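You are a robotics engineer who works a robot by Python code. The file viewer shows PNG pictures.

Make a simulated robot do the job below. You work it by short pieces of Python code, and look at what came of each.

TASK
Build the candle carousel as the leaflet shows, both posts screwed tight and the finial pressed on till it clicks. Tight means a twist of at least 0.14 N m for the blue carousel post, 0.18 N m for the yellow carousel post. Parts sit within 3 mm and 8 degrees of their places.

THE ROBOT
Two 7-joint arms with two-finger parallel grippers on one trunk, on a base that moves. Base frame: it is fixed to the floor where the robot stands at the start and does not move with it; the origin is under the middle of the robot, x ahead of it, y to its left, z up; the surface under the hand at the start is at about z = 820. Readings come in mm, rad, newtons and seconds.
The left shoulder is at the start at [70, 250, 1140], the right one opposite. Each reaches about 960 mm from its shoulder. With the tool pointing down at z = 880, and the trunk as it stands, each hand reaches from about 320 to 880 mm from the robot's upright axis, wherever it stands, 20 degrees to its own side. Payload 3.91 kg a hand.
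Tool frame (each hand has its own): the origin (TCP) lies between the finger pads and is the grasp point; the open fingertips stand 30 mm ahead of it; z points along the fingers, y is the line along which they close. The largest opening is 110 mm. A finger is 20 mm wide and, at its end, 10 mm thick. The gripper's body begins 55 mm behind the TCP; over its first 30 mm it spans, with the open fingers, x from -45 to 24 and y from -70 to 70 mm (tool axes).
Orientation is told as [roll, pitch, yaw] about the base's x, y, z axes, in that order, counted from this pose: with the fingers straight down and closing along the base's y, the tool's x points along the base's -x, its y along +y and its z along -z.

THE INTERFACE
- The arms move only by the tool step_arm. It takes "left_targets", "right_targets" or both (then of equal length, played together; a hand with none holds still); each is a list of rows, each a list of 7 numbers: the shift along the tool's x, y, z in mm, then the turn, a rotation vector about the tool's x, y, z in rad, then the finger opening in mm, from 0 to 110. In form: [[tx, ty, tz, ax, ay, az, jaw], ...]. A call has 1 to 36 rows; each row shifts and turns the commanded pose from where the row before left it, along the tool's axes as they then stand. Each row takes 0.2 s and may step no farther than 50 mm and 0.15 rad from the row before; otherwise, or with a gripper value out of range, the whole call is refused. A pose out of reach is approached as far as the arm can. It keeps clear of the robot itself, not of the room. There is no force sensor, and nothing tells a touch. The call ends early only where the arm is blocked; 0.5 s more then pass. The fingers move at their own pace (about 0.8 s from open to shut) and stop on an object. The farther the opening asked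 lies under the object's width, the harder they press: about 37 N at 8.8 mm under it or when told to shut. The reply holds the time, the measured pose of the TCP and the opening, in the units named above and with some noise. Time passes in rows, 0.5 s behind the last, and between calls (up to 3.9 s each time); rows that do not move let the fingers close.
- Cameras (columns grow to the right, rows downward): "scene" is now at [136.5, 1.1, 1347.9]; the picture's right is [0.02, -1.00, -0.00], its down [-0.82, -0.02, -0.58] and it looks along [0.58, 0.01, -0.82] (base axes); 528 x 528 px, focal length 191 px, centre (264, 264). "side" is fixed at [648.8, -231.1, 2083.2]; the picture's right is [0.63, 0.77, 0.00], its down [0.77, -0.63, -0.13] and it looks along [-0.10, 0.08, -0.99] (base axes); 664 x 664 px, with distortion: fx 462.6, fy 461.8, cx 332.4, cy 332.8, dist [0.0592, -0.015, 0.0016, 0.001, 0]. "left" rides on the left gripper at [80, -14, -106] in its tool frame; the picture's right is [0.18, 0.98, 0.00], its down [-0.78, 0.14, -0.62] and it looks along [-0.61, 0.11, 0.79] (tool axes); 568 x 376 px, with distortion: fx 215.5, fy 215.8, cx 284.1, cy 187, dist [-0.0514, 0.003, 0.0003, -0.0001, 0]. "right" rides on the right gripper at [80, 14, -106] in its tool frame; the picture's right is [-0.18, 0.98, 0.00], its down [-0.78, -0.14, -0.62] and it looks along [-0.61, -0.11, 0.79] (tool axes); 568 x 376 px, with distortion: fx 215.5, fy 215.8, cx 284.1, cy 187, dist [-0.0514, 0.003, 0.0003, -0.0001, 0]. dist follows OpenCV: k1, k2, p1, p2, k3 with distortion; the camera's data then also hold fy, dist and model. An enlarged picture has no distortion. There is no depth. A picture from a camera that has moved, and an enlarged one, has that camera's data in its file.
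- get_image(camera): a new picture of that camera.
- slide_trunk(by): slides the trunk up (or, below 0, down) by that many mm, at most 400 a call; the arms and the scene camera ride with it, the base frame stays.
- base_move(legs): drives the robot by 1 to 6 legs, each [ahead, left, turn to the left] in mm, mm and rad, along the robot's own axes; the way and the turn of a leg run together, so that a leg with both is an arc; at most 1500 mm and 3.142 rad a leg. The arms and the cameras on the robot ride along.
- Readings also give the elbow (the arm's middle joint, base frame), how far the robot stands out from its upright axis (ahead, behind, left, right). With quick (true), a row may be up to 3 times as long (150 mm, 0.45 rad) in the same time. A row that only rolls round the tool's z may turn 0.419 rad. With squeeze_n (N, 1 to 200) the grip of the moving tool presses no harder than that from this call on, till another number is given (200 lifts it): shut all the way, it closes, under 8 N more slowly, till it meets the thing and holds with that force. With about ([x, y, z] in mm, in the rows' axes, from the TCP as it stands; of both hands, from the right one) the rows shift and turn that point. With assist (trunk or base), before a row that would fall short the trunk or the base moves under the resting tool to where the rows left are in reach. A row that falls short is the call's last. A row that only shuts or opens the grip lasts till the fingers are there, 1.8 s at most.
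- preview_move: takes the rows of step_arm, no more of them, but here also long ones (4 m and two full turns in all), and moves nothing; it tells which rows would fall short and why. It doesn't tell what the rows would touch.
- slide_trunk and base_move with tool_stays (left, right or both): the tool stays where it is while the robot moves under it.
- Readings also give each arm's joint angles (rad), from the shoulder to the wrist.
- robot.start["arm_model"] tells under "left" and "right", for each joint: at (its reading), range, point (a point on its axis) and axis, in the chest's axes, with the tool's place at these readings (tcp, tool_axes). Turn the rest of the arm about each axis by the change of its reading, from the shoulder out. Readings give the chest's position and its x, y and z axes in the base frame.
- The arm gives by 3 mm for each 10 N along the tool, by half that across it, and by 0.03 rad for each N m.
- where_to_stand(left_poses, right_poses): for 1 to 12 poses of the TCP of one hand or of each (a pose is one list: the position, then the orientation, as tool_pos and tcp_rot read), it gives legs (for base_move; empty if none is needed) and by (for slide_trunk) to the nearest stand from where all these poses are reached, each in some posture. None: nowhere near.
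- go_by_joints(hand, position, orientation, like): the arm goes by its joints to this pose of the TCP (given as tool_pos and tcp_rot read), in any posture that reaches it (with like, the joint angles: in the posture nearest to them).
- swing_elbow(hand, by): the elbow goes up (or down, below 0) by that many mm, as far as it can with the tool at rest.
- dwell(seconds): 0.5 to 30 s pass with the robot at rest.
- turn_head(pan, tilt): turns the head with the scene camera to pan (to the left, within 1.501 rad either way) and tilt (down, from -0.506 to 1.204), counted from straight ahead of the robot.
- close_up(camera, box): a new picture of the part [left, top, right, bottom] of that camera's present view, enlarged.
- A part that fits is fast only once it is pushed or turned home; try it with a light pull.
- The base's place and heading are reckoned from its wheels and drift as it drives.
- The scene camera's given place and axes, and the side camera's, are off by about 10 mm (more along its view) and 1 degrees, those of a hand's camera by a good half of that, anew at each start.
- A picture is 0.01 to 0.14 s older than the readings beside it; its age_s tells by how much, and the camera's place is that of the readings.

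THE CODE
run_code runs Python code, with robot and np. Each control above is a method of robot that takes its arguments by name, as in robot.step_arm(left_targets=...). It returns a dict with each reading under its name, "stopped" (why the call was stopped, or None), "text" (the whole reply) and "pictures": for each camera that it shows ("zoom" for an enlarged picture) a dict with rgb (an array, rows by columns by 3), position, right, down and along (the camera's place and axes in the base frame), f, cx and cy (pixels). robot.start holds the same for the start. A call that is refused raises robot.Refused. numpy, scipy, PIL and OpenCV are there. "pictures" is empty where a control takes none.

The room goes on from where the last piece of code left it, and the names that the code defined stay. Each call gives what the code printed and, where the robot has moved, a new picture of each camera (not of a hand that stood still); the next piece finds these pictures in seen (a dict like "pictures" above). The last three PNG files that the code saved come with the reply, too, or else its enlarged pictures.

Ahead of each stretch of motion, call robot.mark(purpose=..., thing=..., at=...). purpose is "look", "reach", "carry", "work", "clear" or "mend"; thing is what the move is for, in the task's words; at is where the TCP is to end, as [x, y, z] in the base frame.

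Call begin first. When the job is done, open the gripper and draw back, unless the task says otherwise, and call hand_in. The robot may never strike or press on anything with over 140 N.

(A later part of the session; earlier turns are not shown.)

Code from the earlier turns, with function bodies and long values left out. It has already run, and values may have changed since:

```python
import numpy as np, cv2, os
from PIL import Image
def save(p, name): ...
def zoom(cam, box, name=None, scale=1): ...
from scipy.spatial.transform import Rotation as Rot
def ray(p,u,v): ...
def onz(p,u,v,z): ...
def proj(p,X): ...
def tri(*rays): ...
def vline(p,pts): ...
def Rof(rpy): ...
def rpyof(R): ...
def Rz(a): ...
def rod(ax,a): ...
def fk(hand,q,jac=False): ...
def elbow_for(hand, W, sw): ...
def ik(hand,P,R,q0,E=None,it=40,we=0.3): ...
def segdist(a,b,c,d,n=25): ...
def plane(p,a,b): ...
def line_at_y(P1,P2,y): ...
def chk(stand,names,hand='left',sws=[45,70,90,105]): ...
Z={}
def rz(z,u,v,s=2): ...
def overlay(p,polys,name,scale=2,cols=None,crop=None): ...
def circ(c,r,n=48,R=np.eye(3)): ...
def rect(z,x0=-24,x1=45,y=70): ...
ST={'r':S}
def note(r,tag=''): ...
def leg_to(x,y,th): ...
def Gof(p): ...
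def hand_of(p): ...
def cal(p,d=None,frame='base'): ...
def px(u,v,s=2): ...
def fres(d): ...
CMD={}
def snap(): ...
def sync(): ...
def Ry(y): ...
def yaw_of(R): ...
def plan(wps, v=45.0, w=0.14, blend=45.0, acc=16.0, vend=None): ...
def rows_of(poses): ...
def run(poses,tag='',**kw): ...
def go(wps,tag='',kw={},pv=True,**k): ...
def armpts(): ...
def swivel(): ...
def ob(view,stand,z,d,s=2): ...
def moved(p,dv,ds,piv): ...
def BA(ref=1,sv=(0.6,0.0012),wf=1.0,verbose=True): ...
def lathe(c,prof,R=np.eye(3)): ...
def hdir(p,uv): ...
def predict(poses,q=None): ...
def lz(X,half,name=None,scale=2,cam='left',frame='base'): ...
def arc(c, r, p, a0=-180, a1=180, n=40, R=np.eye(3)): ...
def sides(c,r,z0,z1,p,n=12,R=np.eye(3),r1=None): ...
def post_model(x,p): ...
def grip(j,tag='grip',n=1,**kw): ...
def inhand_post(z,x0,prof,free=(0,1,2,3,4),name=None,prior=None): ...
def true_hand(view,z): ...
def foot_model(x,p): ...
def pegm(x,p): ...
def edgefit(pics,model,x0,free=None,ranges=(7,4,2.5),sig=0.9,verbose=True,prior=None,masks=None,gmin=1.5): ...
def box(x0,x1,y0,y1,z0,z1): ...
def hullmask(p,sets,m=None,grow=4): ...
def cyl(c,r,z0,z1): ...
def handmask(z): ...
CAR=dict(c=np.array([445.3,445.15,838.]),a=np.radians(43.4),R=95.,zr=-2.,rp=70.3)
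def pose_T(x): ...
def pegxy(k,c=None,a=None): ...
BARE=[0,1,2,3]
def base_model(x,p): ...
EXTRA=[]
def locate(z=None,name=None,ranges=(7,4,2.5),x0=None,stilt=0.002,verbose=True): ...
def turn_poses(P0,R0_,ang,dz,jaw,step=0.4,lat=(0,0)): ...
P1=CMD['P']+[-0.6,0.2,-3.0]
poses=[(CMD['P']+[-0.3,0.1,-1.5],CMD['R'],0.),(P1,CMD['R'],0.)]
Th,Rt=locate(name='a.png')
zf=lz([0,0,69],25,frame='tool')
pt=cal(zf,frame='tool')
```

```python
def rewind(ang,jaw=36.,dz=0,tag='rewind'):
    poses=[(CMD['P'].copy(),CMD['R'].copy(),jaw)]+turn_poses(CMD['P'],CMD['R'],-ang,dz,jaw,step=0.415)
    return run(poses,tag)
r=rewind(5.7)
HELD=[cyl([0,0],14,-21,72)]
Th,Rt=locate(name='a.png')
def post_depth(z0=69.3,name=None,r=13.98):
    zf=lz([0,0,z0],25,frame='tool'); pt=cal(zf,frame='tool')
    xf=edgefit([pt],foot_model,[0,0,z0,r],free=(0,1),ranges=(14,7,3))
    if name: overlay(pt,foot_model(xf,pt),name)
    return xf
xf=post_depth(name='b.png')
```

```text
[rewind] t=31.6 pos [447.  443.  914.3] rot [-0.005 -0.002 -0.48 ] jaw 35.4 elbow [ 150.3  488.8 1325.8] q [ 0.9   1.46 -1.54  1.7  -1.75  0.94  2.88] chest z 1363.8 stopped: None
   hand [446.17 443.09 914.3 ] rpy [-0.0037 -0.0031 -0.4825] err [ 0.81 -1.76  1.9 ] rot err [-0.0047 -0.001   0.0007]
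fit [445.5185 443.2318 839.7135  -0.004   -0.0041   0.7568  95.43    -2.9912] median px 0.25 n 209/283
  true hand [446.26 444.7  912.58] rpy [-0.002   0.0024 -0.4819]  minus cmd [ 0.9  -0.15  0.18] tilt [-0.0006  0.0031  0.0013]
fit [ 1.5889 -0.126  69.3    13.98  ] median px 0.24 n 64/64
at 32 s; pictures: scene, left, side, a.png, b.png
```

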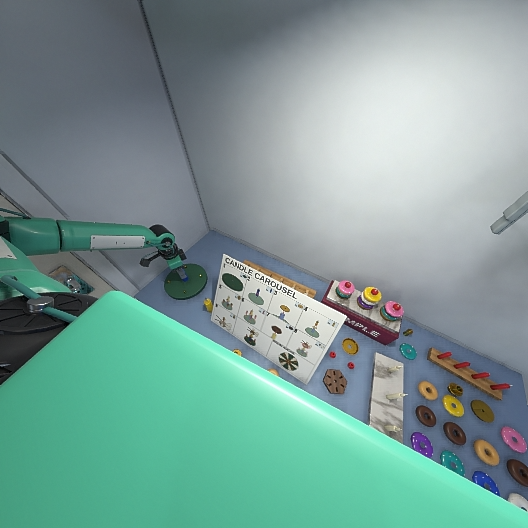

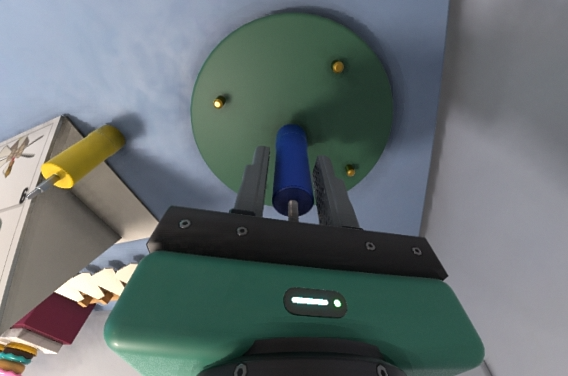

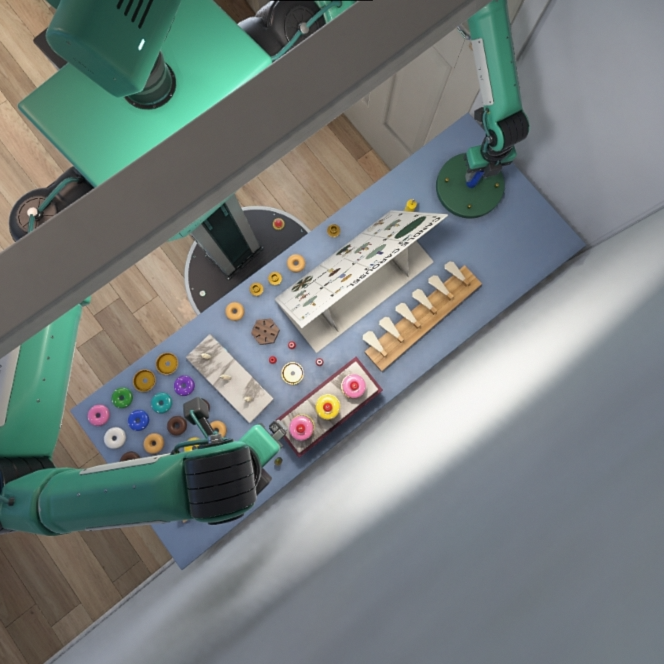

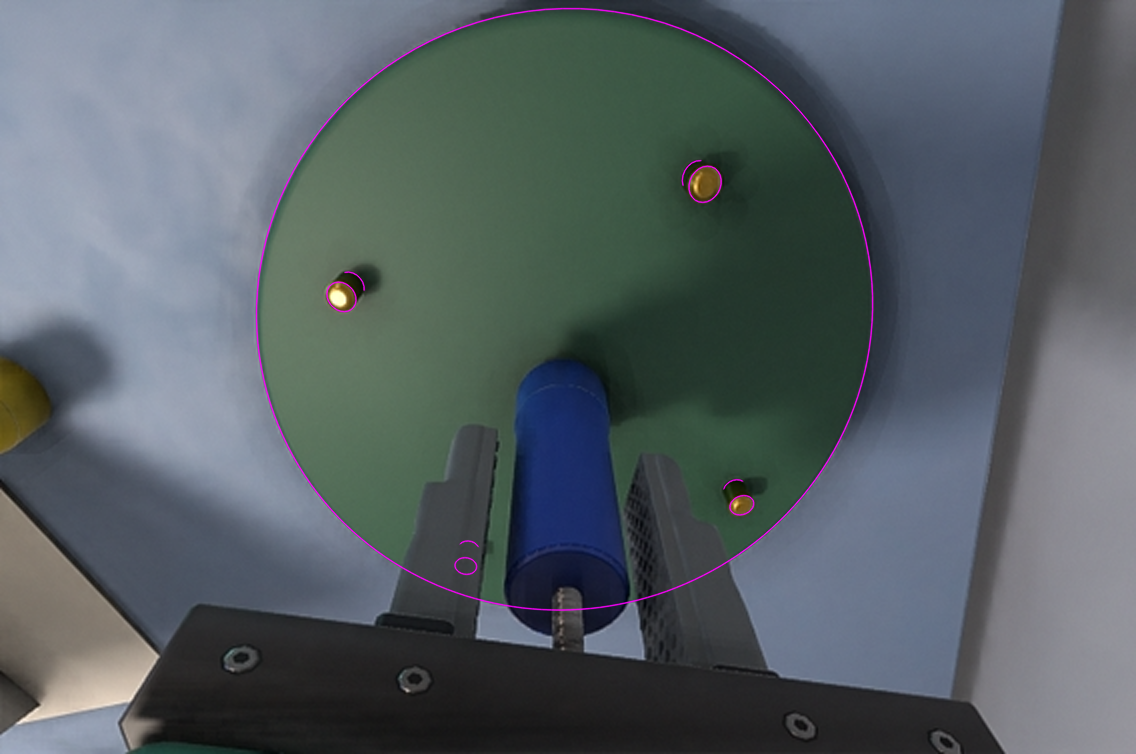

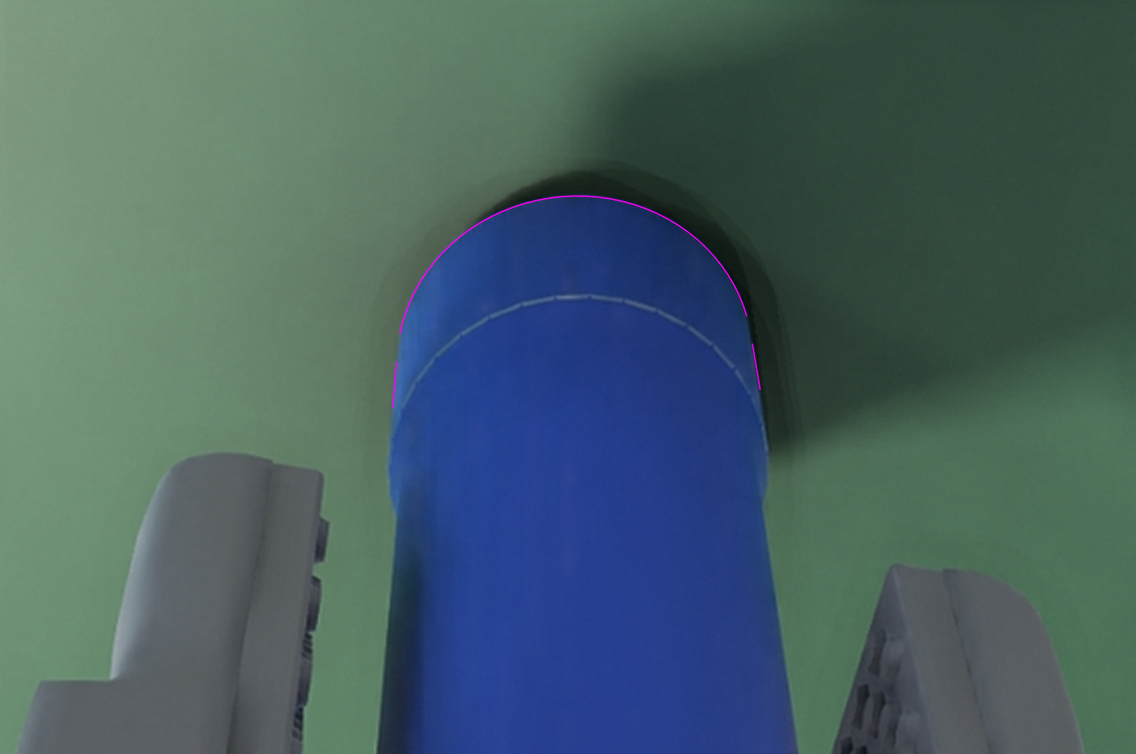

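```python
def rim(c,R,Rr,rho,p,n=150):
    cam=R.T@(p['position']-c); a=np.linspace(0,2*np.pi,n); e=np.stack([np.cos(a),np.sin(a),0*a],1)
    u=(Rr-rho)-e@cam; w=-rho-cam[2]   # section centre minus camera, in (radial, z)
    D=np.hypot(u,w); psi=np.arctan2(w,u)+np.arccos(np.clip(-rho/D,-1,1)); psi=np.clip(psi,0,np.pi/2)
    return c+(e*(Rr-rho+rho*np.cos(psi))[:,None]+np.outer(-rho+rho*np.sin(psi),[0,0,1]))@R.T
def base_model(x,p):
    R,c=pose_T(x); out=[rim(c,R,x[6],x[7],p)]
    for k in BARE:
        q=c+R@np.array([CAR['rp']*np.cos(k*np.pi/2),CAR['rp']*np.sin(k*np.pi/2),0])
        out+=[circ(q+R@[0,0,10.0],3.95,24,R),arc(q,3.95,p,-60,60,8,R)]
    return out
Z['v9']=lz(CAR['c'],112)
for k in ['v6_base','v7','v9']:
    z=Z[k]; p=cal(z); m=hullmask(cal(z,frame='tool'),[box(-10,10,-36,36,-60,30),cyl([0,0],14,0,72),box(-25,24,-72,72,-85,-55)])
    for rho in (2,3,4):
        x=edgefit([p],base_model,[*CAR['c'],0,0,CAR['a'],95.4,rho],free=range(7),masks=[m],verbose=False,prior=lambda x:[0.5*x[3]/0.01,0.5*x[4]/0.01,0.5*(x[2]-838)/3])
        R,c=pose_T(x); T,Rh=hand_of(z); Rn=Rz(CAR['a']); print(k,rho,'R',round(x[6],2),'hand',CAR['c']+Rn@R.T@(T-c),np.array2string(rpyof(Rn@R.T@Rh),precision=4),'given',np.array2string(rpyof(Rh),precision=4))
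```

```text
v6_base 2 R 94.92 hand [444.94 444.81 971.17] [ 0.0021 -0.0024 -2.8837] given [ 0.0002  0.0019 -2.8832]
v6_base 3 R 95.2 hand [444.47 444.47 971.21] [ 0.0004  0.0022 -2.8839] given [ 0.0002  0.0019 -2.8832]
v6_base 4 R 95.47 hand [444.   444.12 971.29] [-0.0014  0.0069 -2.8837] given [ 0.0002  0.0019 -2.8832]
v7 2 R 94.8 hand [446.44 444.77 916.58] [ 0.0008 -0.0019 -2.8846] given [-0.0009  0.0001 -2.8835]
v7 3 R 95.09 hand [446.25 444.56 916.57] [-0.0011  0.0022 -2.8841] given [-0.0009  0.0001 -2.8835]
v7 4 R 95.38 hand [446.1  444.36 916.59] [-0.0031  0.0061 -2.8838] given [-0.0009  0.0001 -2.8835]
v9 2 R 94.9 hand [446.12 444.98 912.64] [-0.0025 -0.0044 -0.4802] given [-0.0037 -0.0031 -0.4825]
v9 3 R 95.21 hand [446.18 444.79 912.66] [-0.0015 -0.0006 -0.481 ] given [-0.0037 -0.0031 -0.4825]
v9 4 R 95.43 hand [446.37 444.61 912.6 ] [-0.0011  0.0037 -0.481 ] given [-0.0037 -0.0031 -0.4825]
at 32 s; pictures: 095_zoom.png
```

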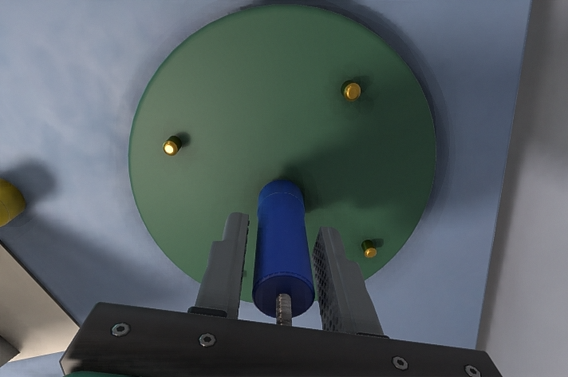

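```python
CAR['R'],CAR['zr']=95.07,2.6
ZL=[]
def state(z0=69.3,name=None,r=13.98):
    z=lz(CAR['c'],112); ZL.append(z); Th,Rt=locate(z,name=name,verbose=False)
    xf=post_depth(z0,r=r)
    print('  hand',Th,'minus cmd',Th-CMD['P'],'yaw-cmd %.4f'%Rot.from_matrix(Rt@CMD['R'].T).as_rotvec()[2],'tilt',np.array2string(Rot.from_matrix(Rt@CMD['R'].T).as_rotvec()[:2],precision=4),'base angle %.2f deg'%np.degrees(ST['xbase'][5]),'base at',ST['xbase'][:2])
    c=Rt.T@(np.r_[CAR['c'][:2],Th[2]-z0]-Th); zz=z0+(c[0]-xf[0])/((87.1-xf[0])/(z0+116.7))*-1
    print('  axis in tool',c[:2],'foot apparent',xf[:2],'foot z by grip %.2f, by axis %.2f'%(Th[2]-z0,Th[2]-(z0+(xf[0]-c[0])*(z0+116.7)/(87.1-xf[0]))))
P1=CMD['P']+[-0.8,0.3,0]
poses=[(P1,CMD['R'],30.),(P1,CMD['R'],0.),(P1+[0,0,-1.5],CMD['R'],0.)]+turn_poses(P1+[0,0,-1.5],CMD['R'],2.0,-1.0,0.,step=0.34)
r=run(poses,'screw 2a',squeeze_n=18)
state(69.9,'a.png')
```

```text
[screw 2a] t=34.1 pos [446.8 443.8 914.1] rot [ 0.001 -0.003 -2.485] jaw 26.2 elbow [ 147.9  490.1 1326.2] q [ 0.95  1.46 -1.61  1.7  -1.74  0.94  0.87] chest z 1362.6 stopped: None
   hand [444.24 444.97 913.05] rpy [ 0.0011 -0.0029 -2.4862] err [-0.32 -0.19  3.15] rot err [-0.0026  0.0016 -0.003 ]
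fit [ 0.8679 -0.1828 69.9    13.98  ] median px 0.24 n 64/64
  hand [445.02 444.66 911.89] minus cmd [ 0.46 -0.49  1.99] yaw-cmd -0.0012 tilt [-0.0035  0.0017] base angle 43.29 deg base at [444.52 445.52]
  axis in tool [ 0.76 -0.34] foot apparent [ 0.87 -0.18] foot z by grip 841.99, by axis 841.75
at 34 s; pictures: scene, left, side, a.png
```

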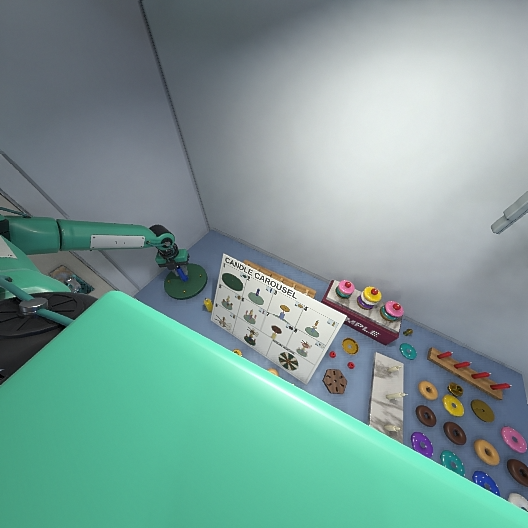

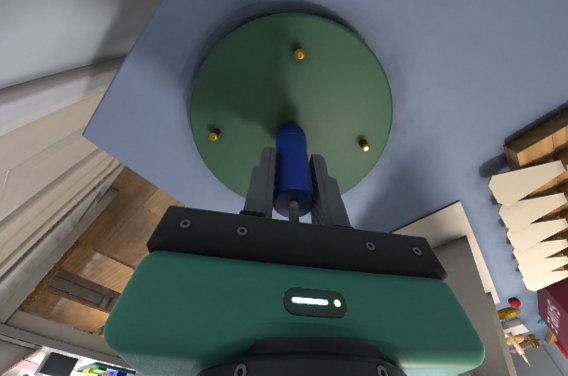

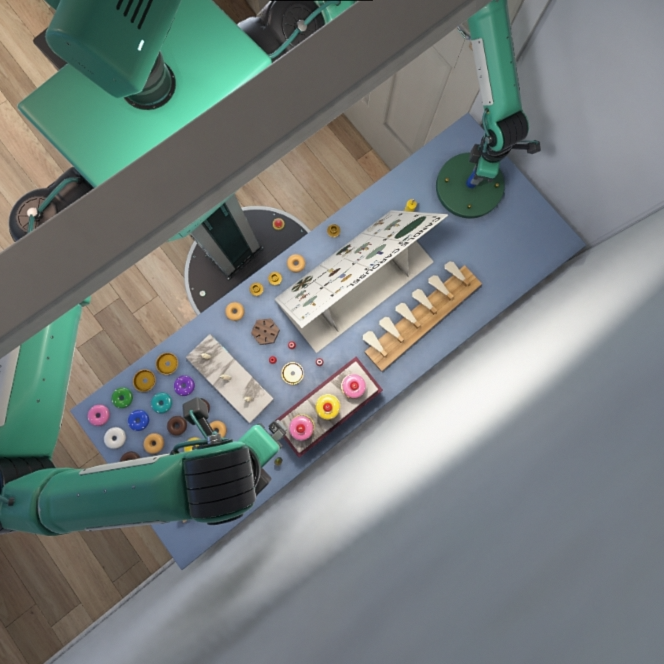

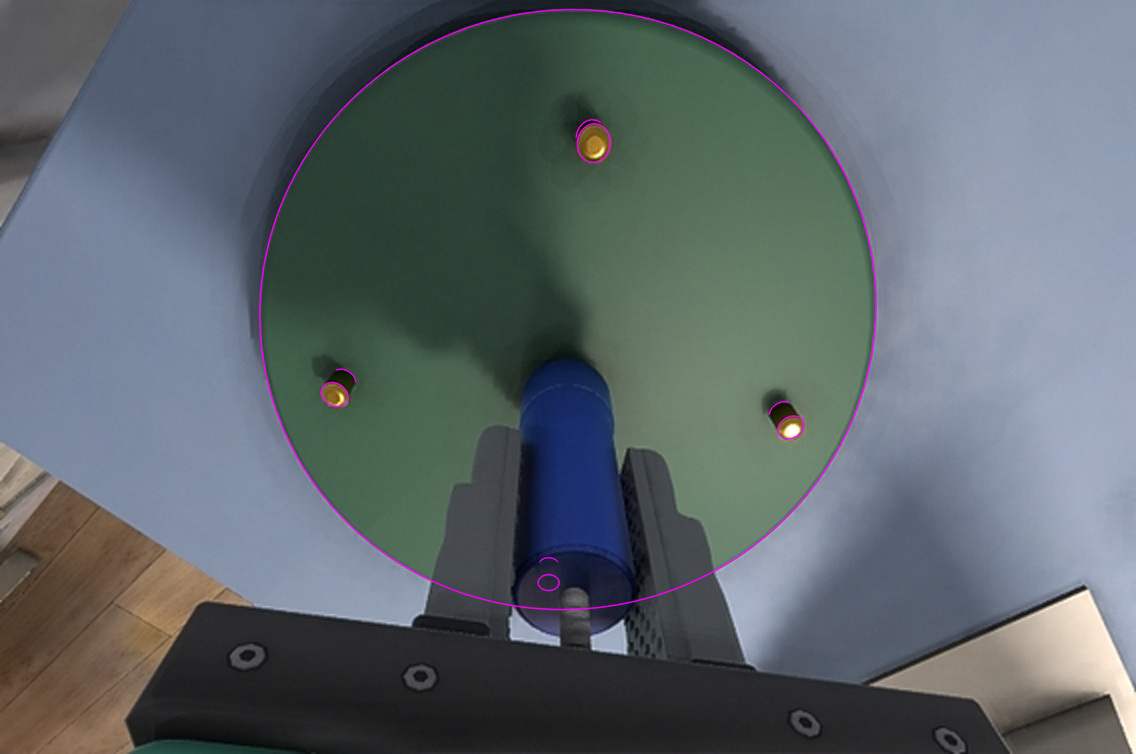

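```python
r=run(turn_poses(CMD['P'],CMD['R'],3.7,-1.5,0.,step=0.37),'screw 2b')
state(69.9,'a.png')
```

```text
[screw 2b] t=36.5 pos [447.1 444.4 912.1] rot [-0.002 -0.004  0.1  ] jaw 26.2 elbow [ 147.9  490.1 1326.2] q [ 0.97  1.46 -1.63  1.7  -1.75  0.93 -2.82] chest z 1362.1 stopped: None
   hand [445.4  442.88 912.73] rpy [-0.003  -0.0033  0.0993] err [ 0.84 -2.27  4.33] rot err [-0.0027 -0.0036 -0.0007]
fit [ 0.7689 -0.0383 69.9    13.98  ] median px 0.02 n 64/64
  hand [445.58 445.33 911.22] minus cmd [1.02 0.18 2.82] yaw-cmd 0.0002 tilt [ 0.0001 -0.0042] base angle 43.35 deg base at [445.08 442.5 ]
  axis in tool [ 0.59 -0.13] foot apparent [ 0.77 -0.04] foot z by grip 841.32, by axis 840.93
at 37 s; pictures: scene, left, side, a.png
```

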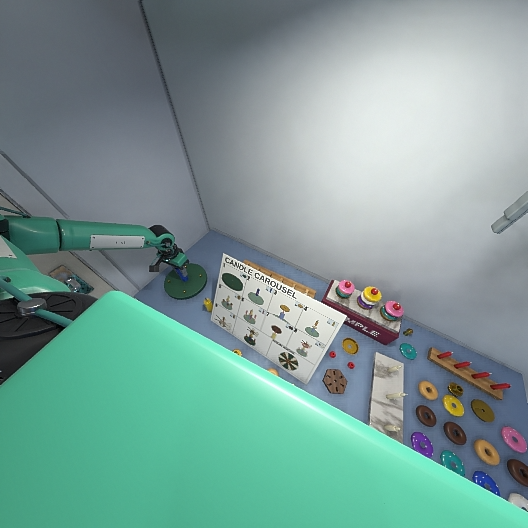

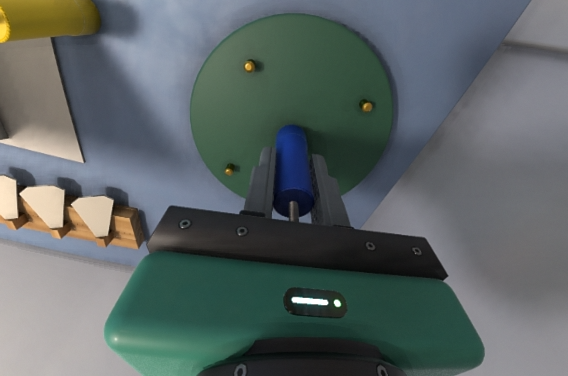

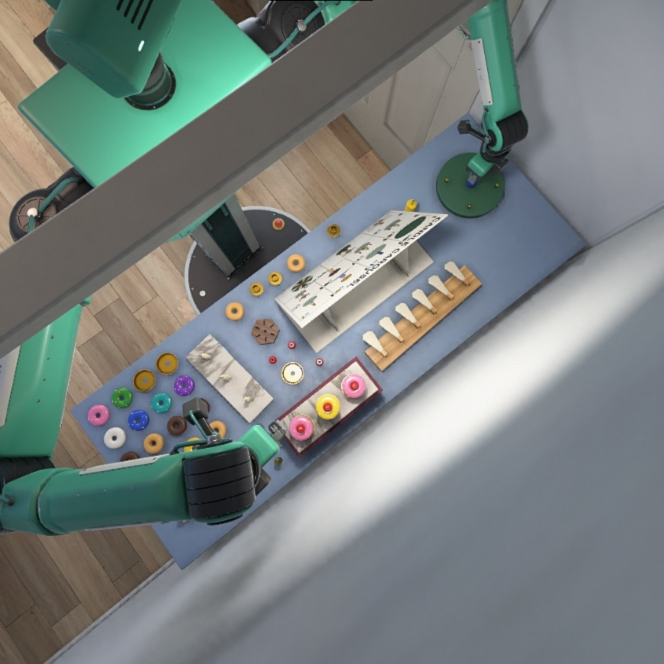

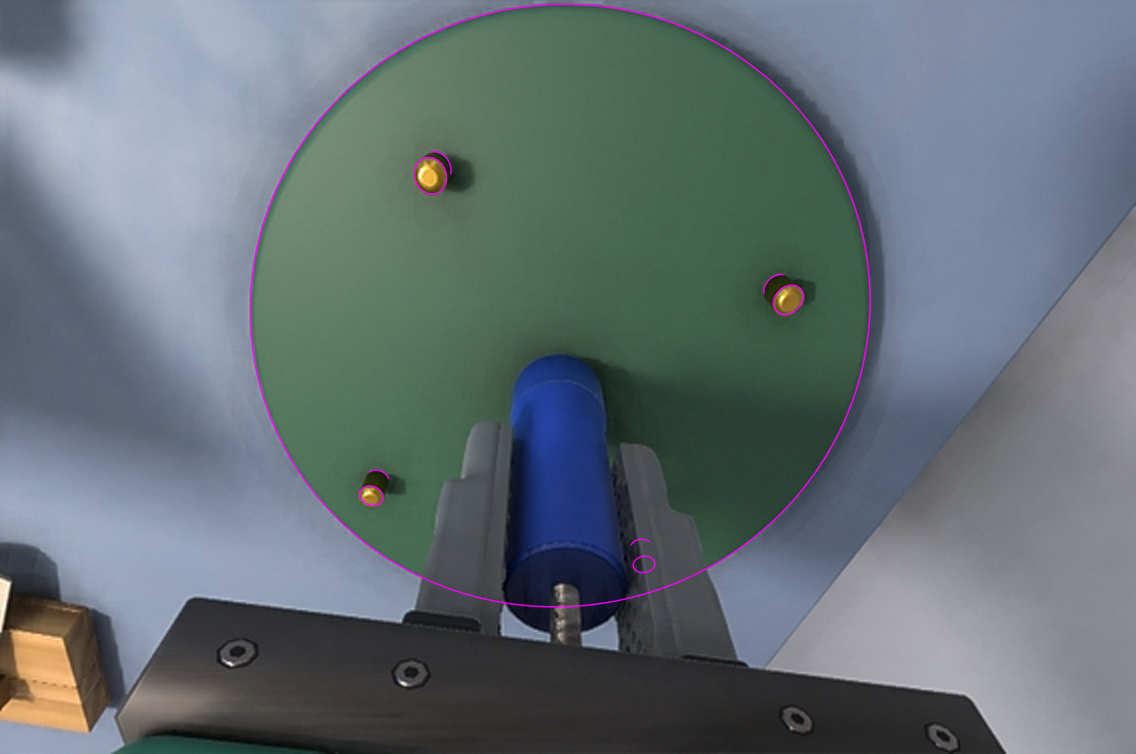

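```python
def stroke(ang,back=None,pre=2.0,pitch=1.5,lift=2.0,lat=(0,0),tag='screw',jaw=36.,**kw):
    P,R=CMD['P'].copy(),CMD['R'].copy(); poses=[]
    if back:
        poses=[(P,R,jaw)]+turn_poses(P,R,-back,lift,jaw,step=0.415,lat=lat); P,R,_=poses[-1]
    poses+=[(P,R,0.),(P+[0,0,-pre],R,0.)]
    poses+=turn_poses(P+[0,0,-pre],R,ang,-pitch*ang/(2*np.pi),0.,step=0.41)
    return run(poses,tag,**kw)
r=stroke(5.7,back=5.7,lift=2.8,lat=(0,-0.1),tag='screw 3')
state(69.9,'a.png')
```

```text
[screw 3] t=44.4 pos [446.6 441.8 911.3] rot [-0.002  0.002  0.105] jaw 26.3 elbow [ 149.8  487.8 1327.3] q [ 0.95  1.46 -1.61  1.7  -1.75  0.94 -2.81] chest z 1362.0 stopped: None
   hand [444.93 443.52 910.92] rpy [-0.0009  0.0034  0.1056] err [ 0.37 -1.53  3.08] rot err [-0.0013  0.0033  0.0056]
fit [-0.9513 -0.0221 69.9    13.98  ] median px 0.24 n 64/64
  hand [444.45 445.14 909.94] minus cmd [-0.11  0.09  2.1 ] yaw-cmd 0.0105 tilt [0.0005 0.0021] base angle 43.12 deg base at [445.7 443.4]
  axis in tool [-0.99 -0.13] foot apparent [-0.95 -0.02] foot z by grip 840.04, by axis 839.96
at 44 s; pictures: scene, side, a.png
```

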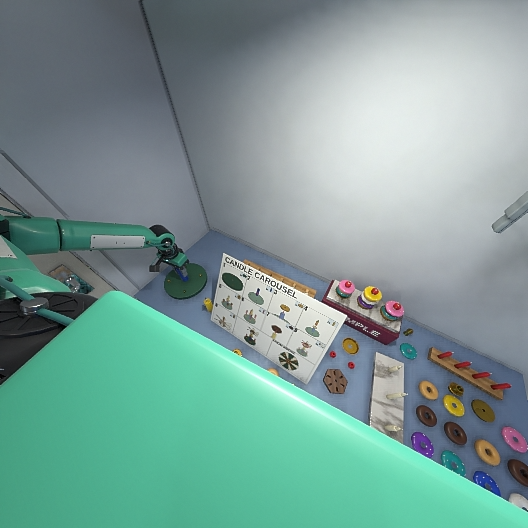

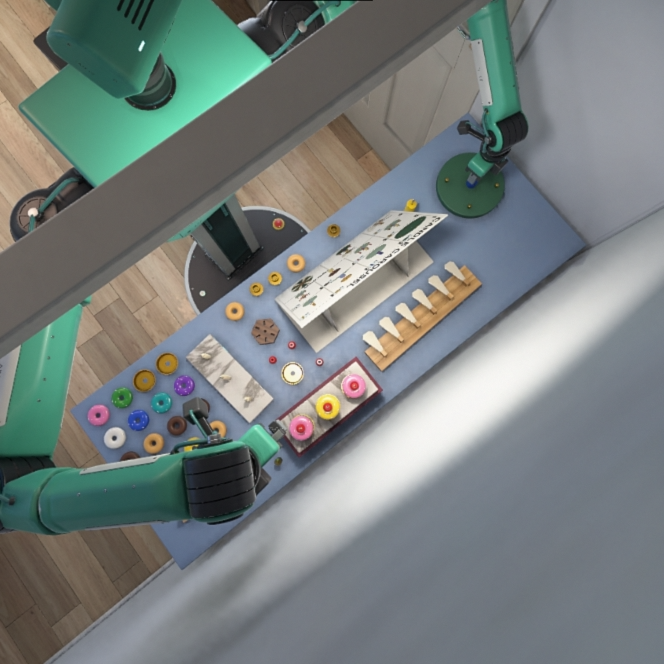

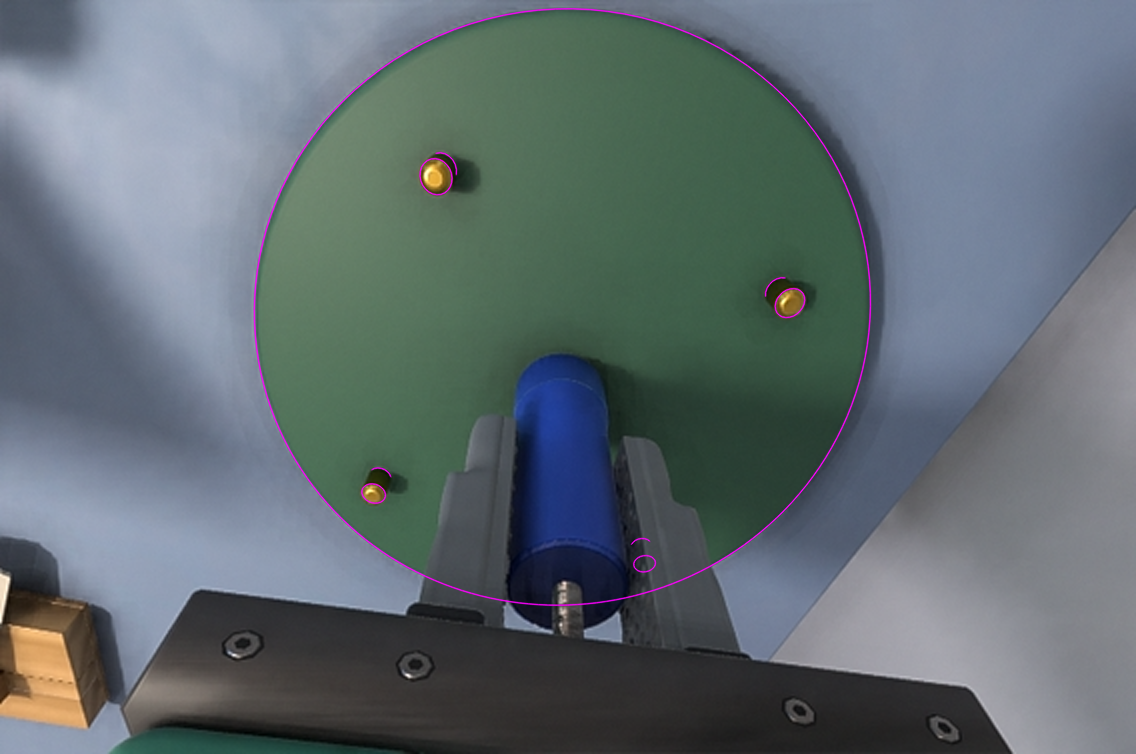

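```python
zf=lz([0,0,69],18,'a.png',frame='tool'); Z['foot3']=zf
zt=lz([0,0,-25],14,'b.png',frame='tool'); Z['top3']=zt
zs=zoom('side',[415,130,525,240],'c.png',1.6); Z['side3']=zs
for z in ZL: 
    Th,Rt=locate(z,verbose=False); print(Th,np.degrees(ST['xbase'][5]))
```

```text
[445.02 444.66 911.89] 43.29405256265283
[445.58 445.33 911.22] 43.348143801958074
[444.45 445.14 909.94] 43.11997904314657
at 44 s; pictures: a.png, b.png, c.png
```

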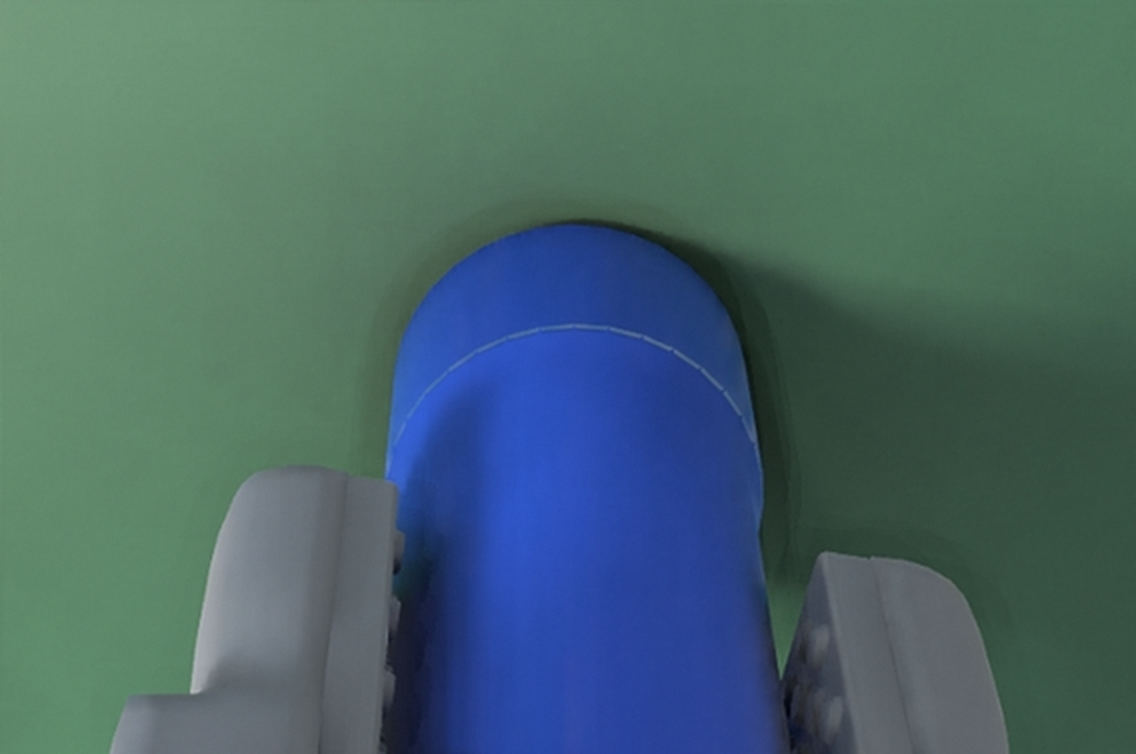

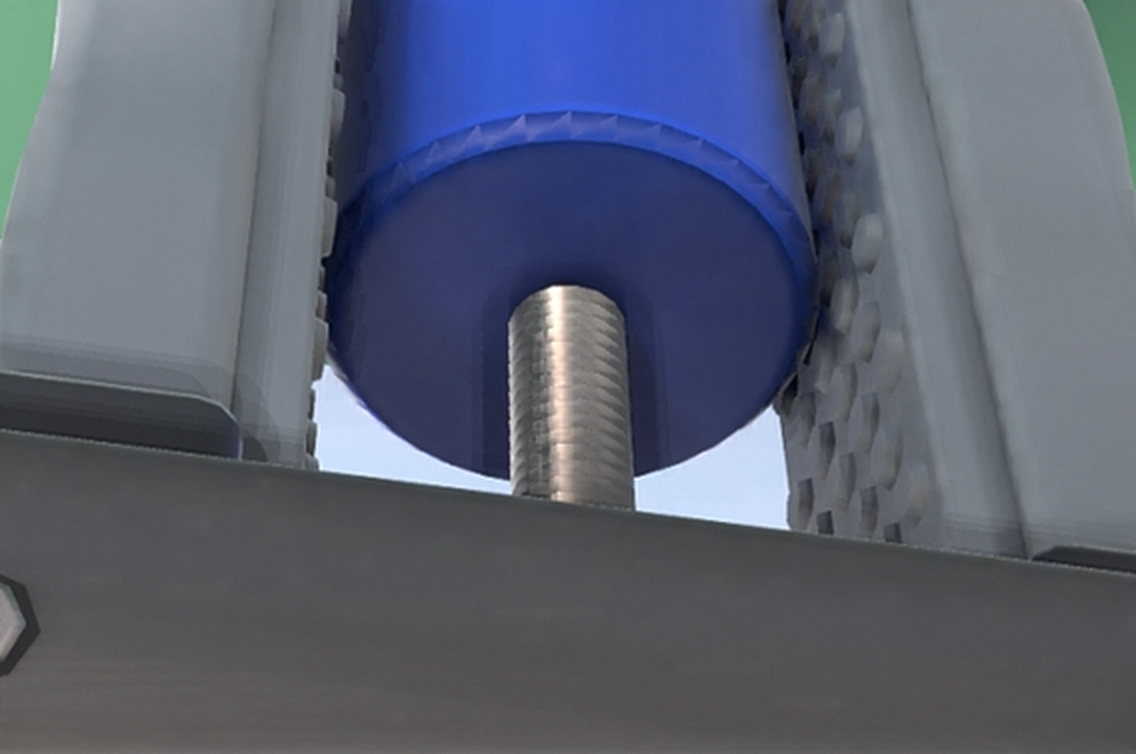

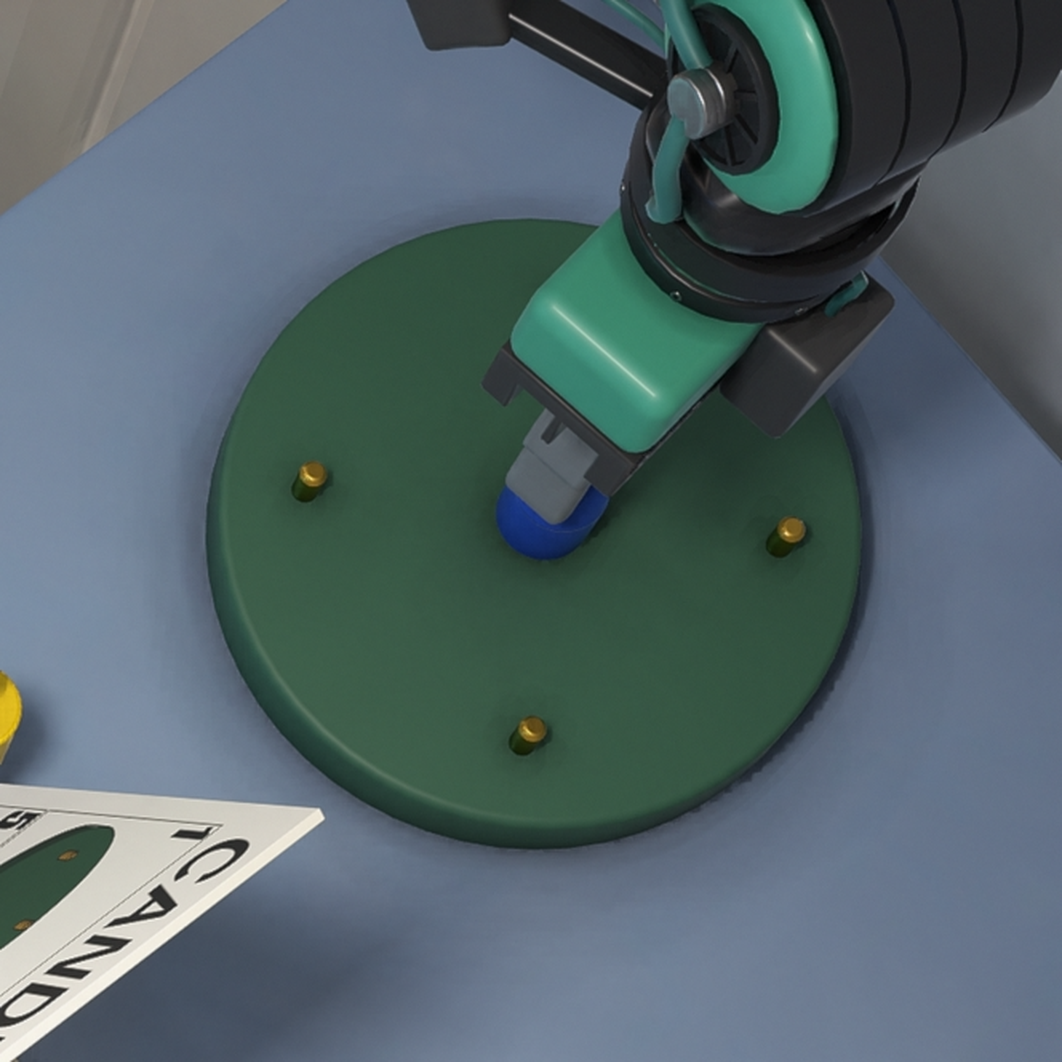

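```python
P,R=CMD['P'].copy(),CMD['R'].copy()
poses=[(P,R,36.)]+turn_poses(P,R,-4.1,2.0,36.,step=0.415,lat=(0.3,0)); P,R,_=poses[-1]
poses+=[(P,R,0.),(P+[0,0,-2.5],R,0.)]
r=run(poses,'regrip')
state(69.9); za=lz([0,0,-25],14,'a.png',frame='tool')
r=run(turn_poses(CMD['P'],CMD['R'],2.4,-0.5,0.,step=0.3),'screw 4a')
state(69.9); zb=lz([0,0,-25],14,'b.png',frame='tool'); zf=lz([0,0,69],18,'c.png',frame='tool')
```

```text
[regrip] t=48.1 pos [447.1 441.5 911.1] rot [ 0.003 -0.003 -2.083] jaw 25.9 elbow [ 149.8  487.8 1327.3] q [ 0.9   1.46 -1.56  1.7  -1.75  0.93  1.28] chest z 1364.5 stopped: None
   hand [444.22 443.34 910.43] rpy [ 0.0036 -0.0023 -2.0841] err [-0.63 -1.71  3.09] rot err [-0.0037 -0.002  -0.0009]
fit [ 0.628  -0.1716 69.9    13.98  ] median px 0.01 n 64/64
  hand [445.09 444.45 909.73] minus cmd [ 0.23 -0.6   2.39] yaw-cmd 0.0019 tilt [-0.0031 -0.0023] base angle 43.23 deg base at [444.42 443.99]
  axis in tool [ 0.83 -0.4 ] foot apparent [ 0.63 -0.17] foot z by grip 839.83, by axis 840.26
[screw 4a] t=50.1 pos [446.1 444.8 911.5] rot [-0.001  0.002  1.803] jaw 25.9 elbow [ 154.3  489.2 1324.4] q [ 0.91  1.45 -1.57  1.69 -1.76  0.93 -1.12] chest z 1366.9 stopped: None
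   hand [445.22 444.37 910.82] rpy [-0.0015  0.0008  1.8005] err [ 0.37 -0.68  3.98] rot err [-0.0004 -0.0016  0.0005]
fit [ 0.4681  0.0072 69.9    13.98  ] median px 0.13 n 64/64
  hand [444.9  445.33 909.34] minus cmd [0.04 0.28 2.5 ] yaw-cmd 0.0030 tilt [ 0.0025 -0.0011] base angle 43.26 deg base at [445.66 443.98]
  axis in tool [ 0.42 -0.24] foot apparent [0.47 0.01] foot z by grip 839.44, by axis 839.34
at 50 s; pictures: scene, left, side, a.png, b.png, c.png
```

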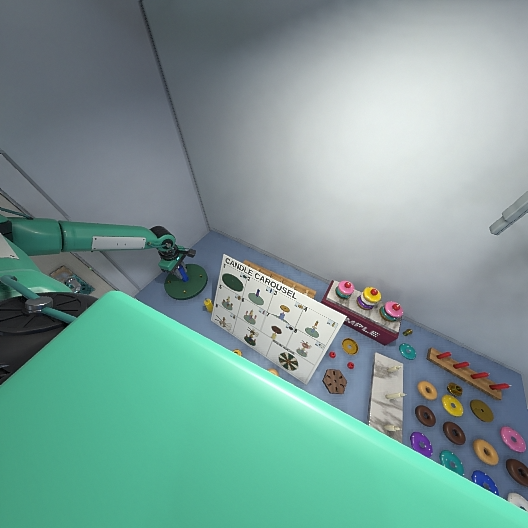

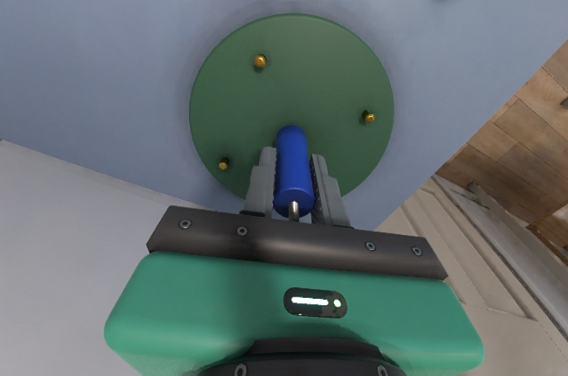

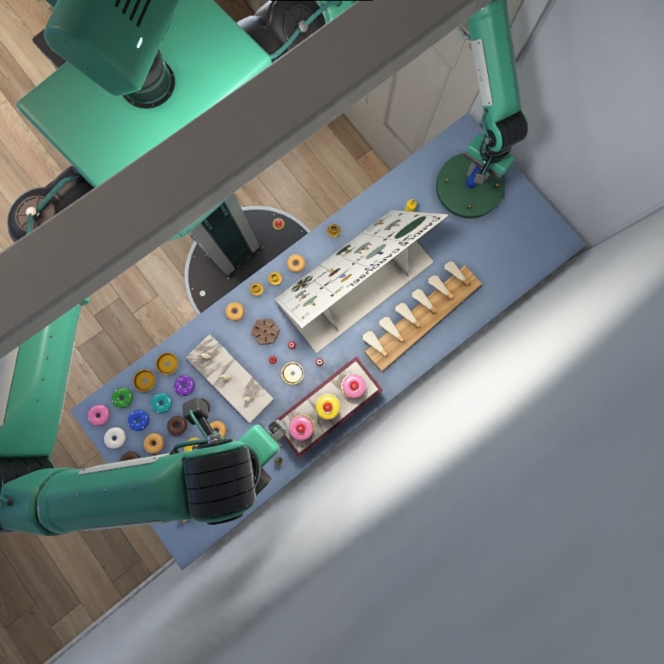

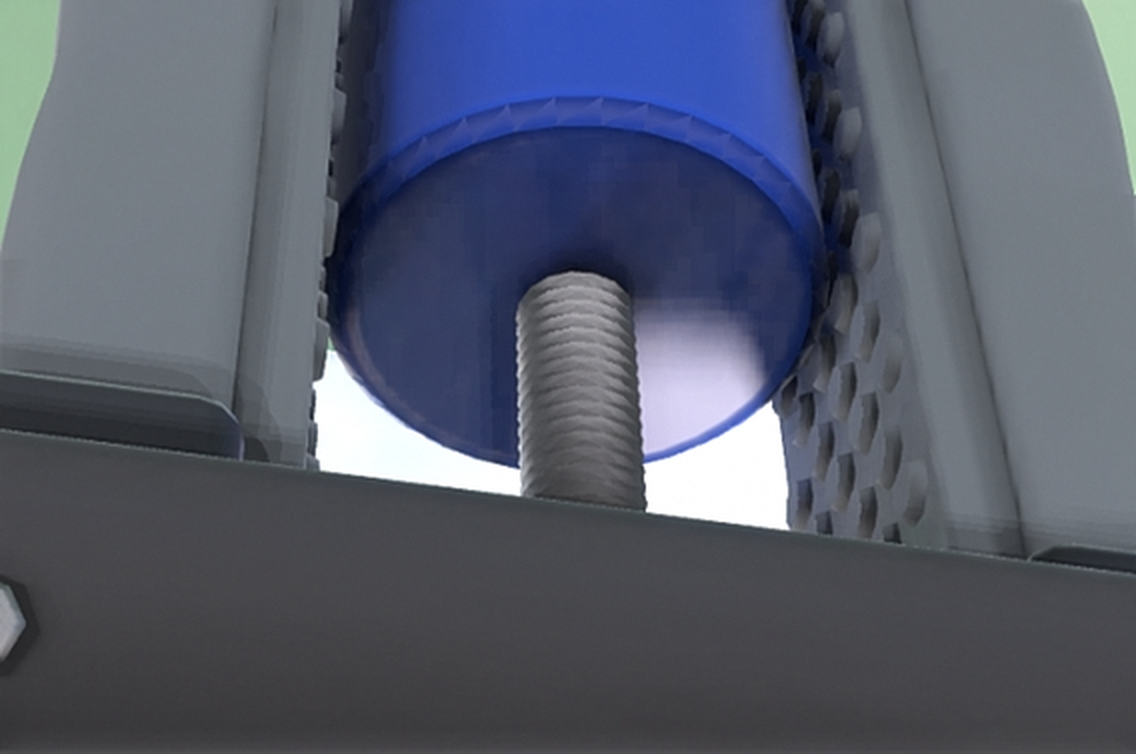

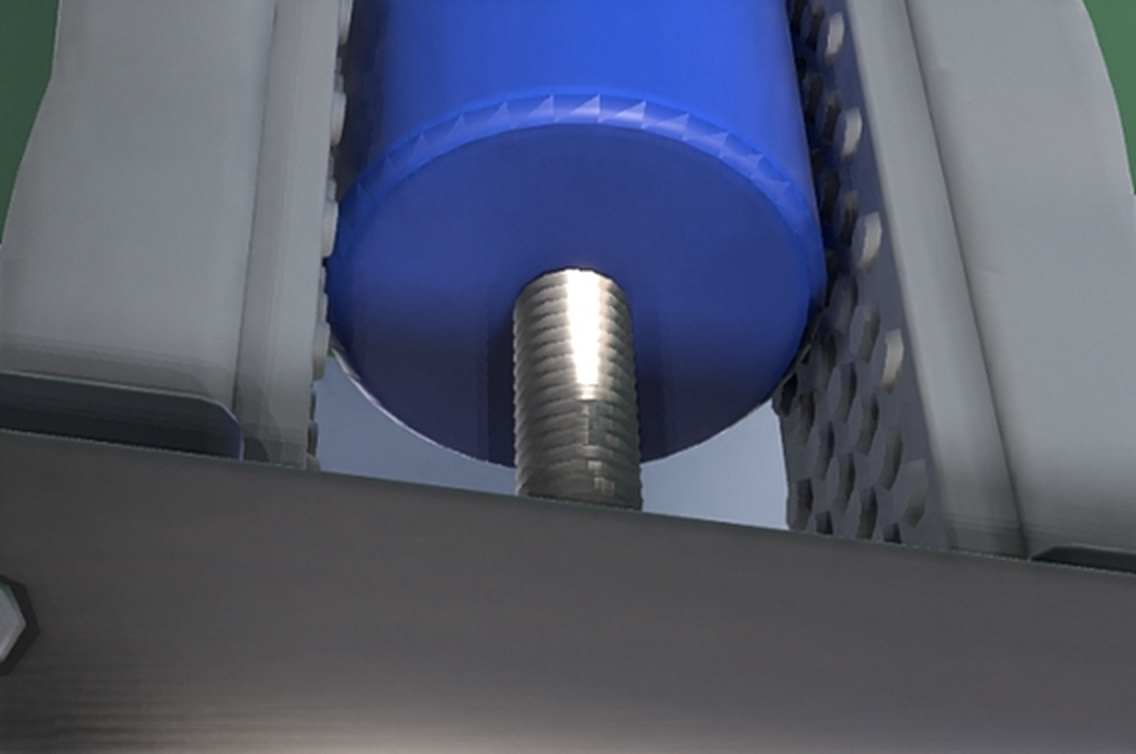

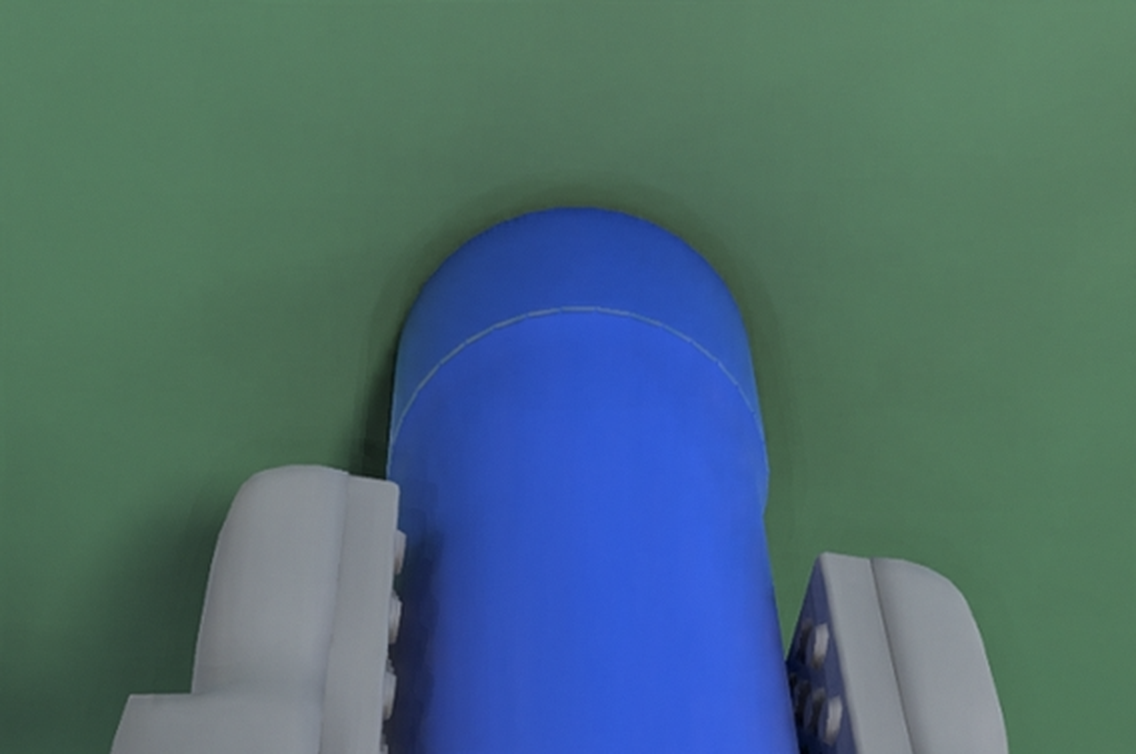

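```python
def tophalf(z): return z['rgb'][20:150,150:430]
def pair(zs,name,scale=3):
    im=np.vstack([tophalf(z) for z in zs]); Image.fromarray(cv2.resize(im,None,fx=scale,fy=scale,interpolation=cv2.INTER_CUBIC)).save(name)
r=run(turn_poses(CMD['P'],CMD['R'],1.7,-0.4,0.,step=0.35),'screw 4b')
state(69.9); zc_=lz([0,0,-25],14,frame='tool')
pair([za,zb,zc_],'a.png')
```

```text
[screw 4b] t=51.5 pos [446.7 444.2 909.1] rot [-0.003 -0.001  0.103] jaw 25.9 elbow [ 150.7  488.5 1327.6] q [ 0.87  1.45 -1.53  1.69 -1.76  0.93 -2.82] chest z 1366.9 stopped: None
   hand [445.81 443.   910.68] rpy [-0.0034  0.0009  0.1019] err [ 0.95 -2.05  4.24] rot err [-0.0035  0.0005  0.0019]
fit [ 0.486   0.0074 69.9    13.98  ] median px 0.18 n 64/64
  hand [445.8  445.33 909.07] minus cmd [0.94 0.28 2.63] yaw-cmd 0.0053 tilt [ 0.0003 -0.0002] base angle 43.20 deg base at [445.26 442.56]
  axis in tool [ 0.53 -0.14] foot apparent [0.49 0.01] foot z by grip 839.17, by axis 839.25
at 52 s; pictures: scene, left, side, a.png
```

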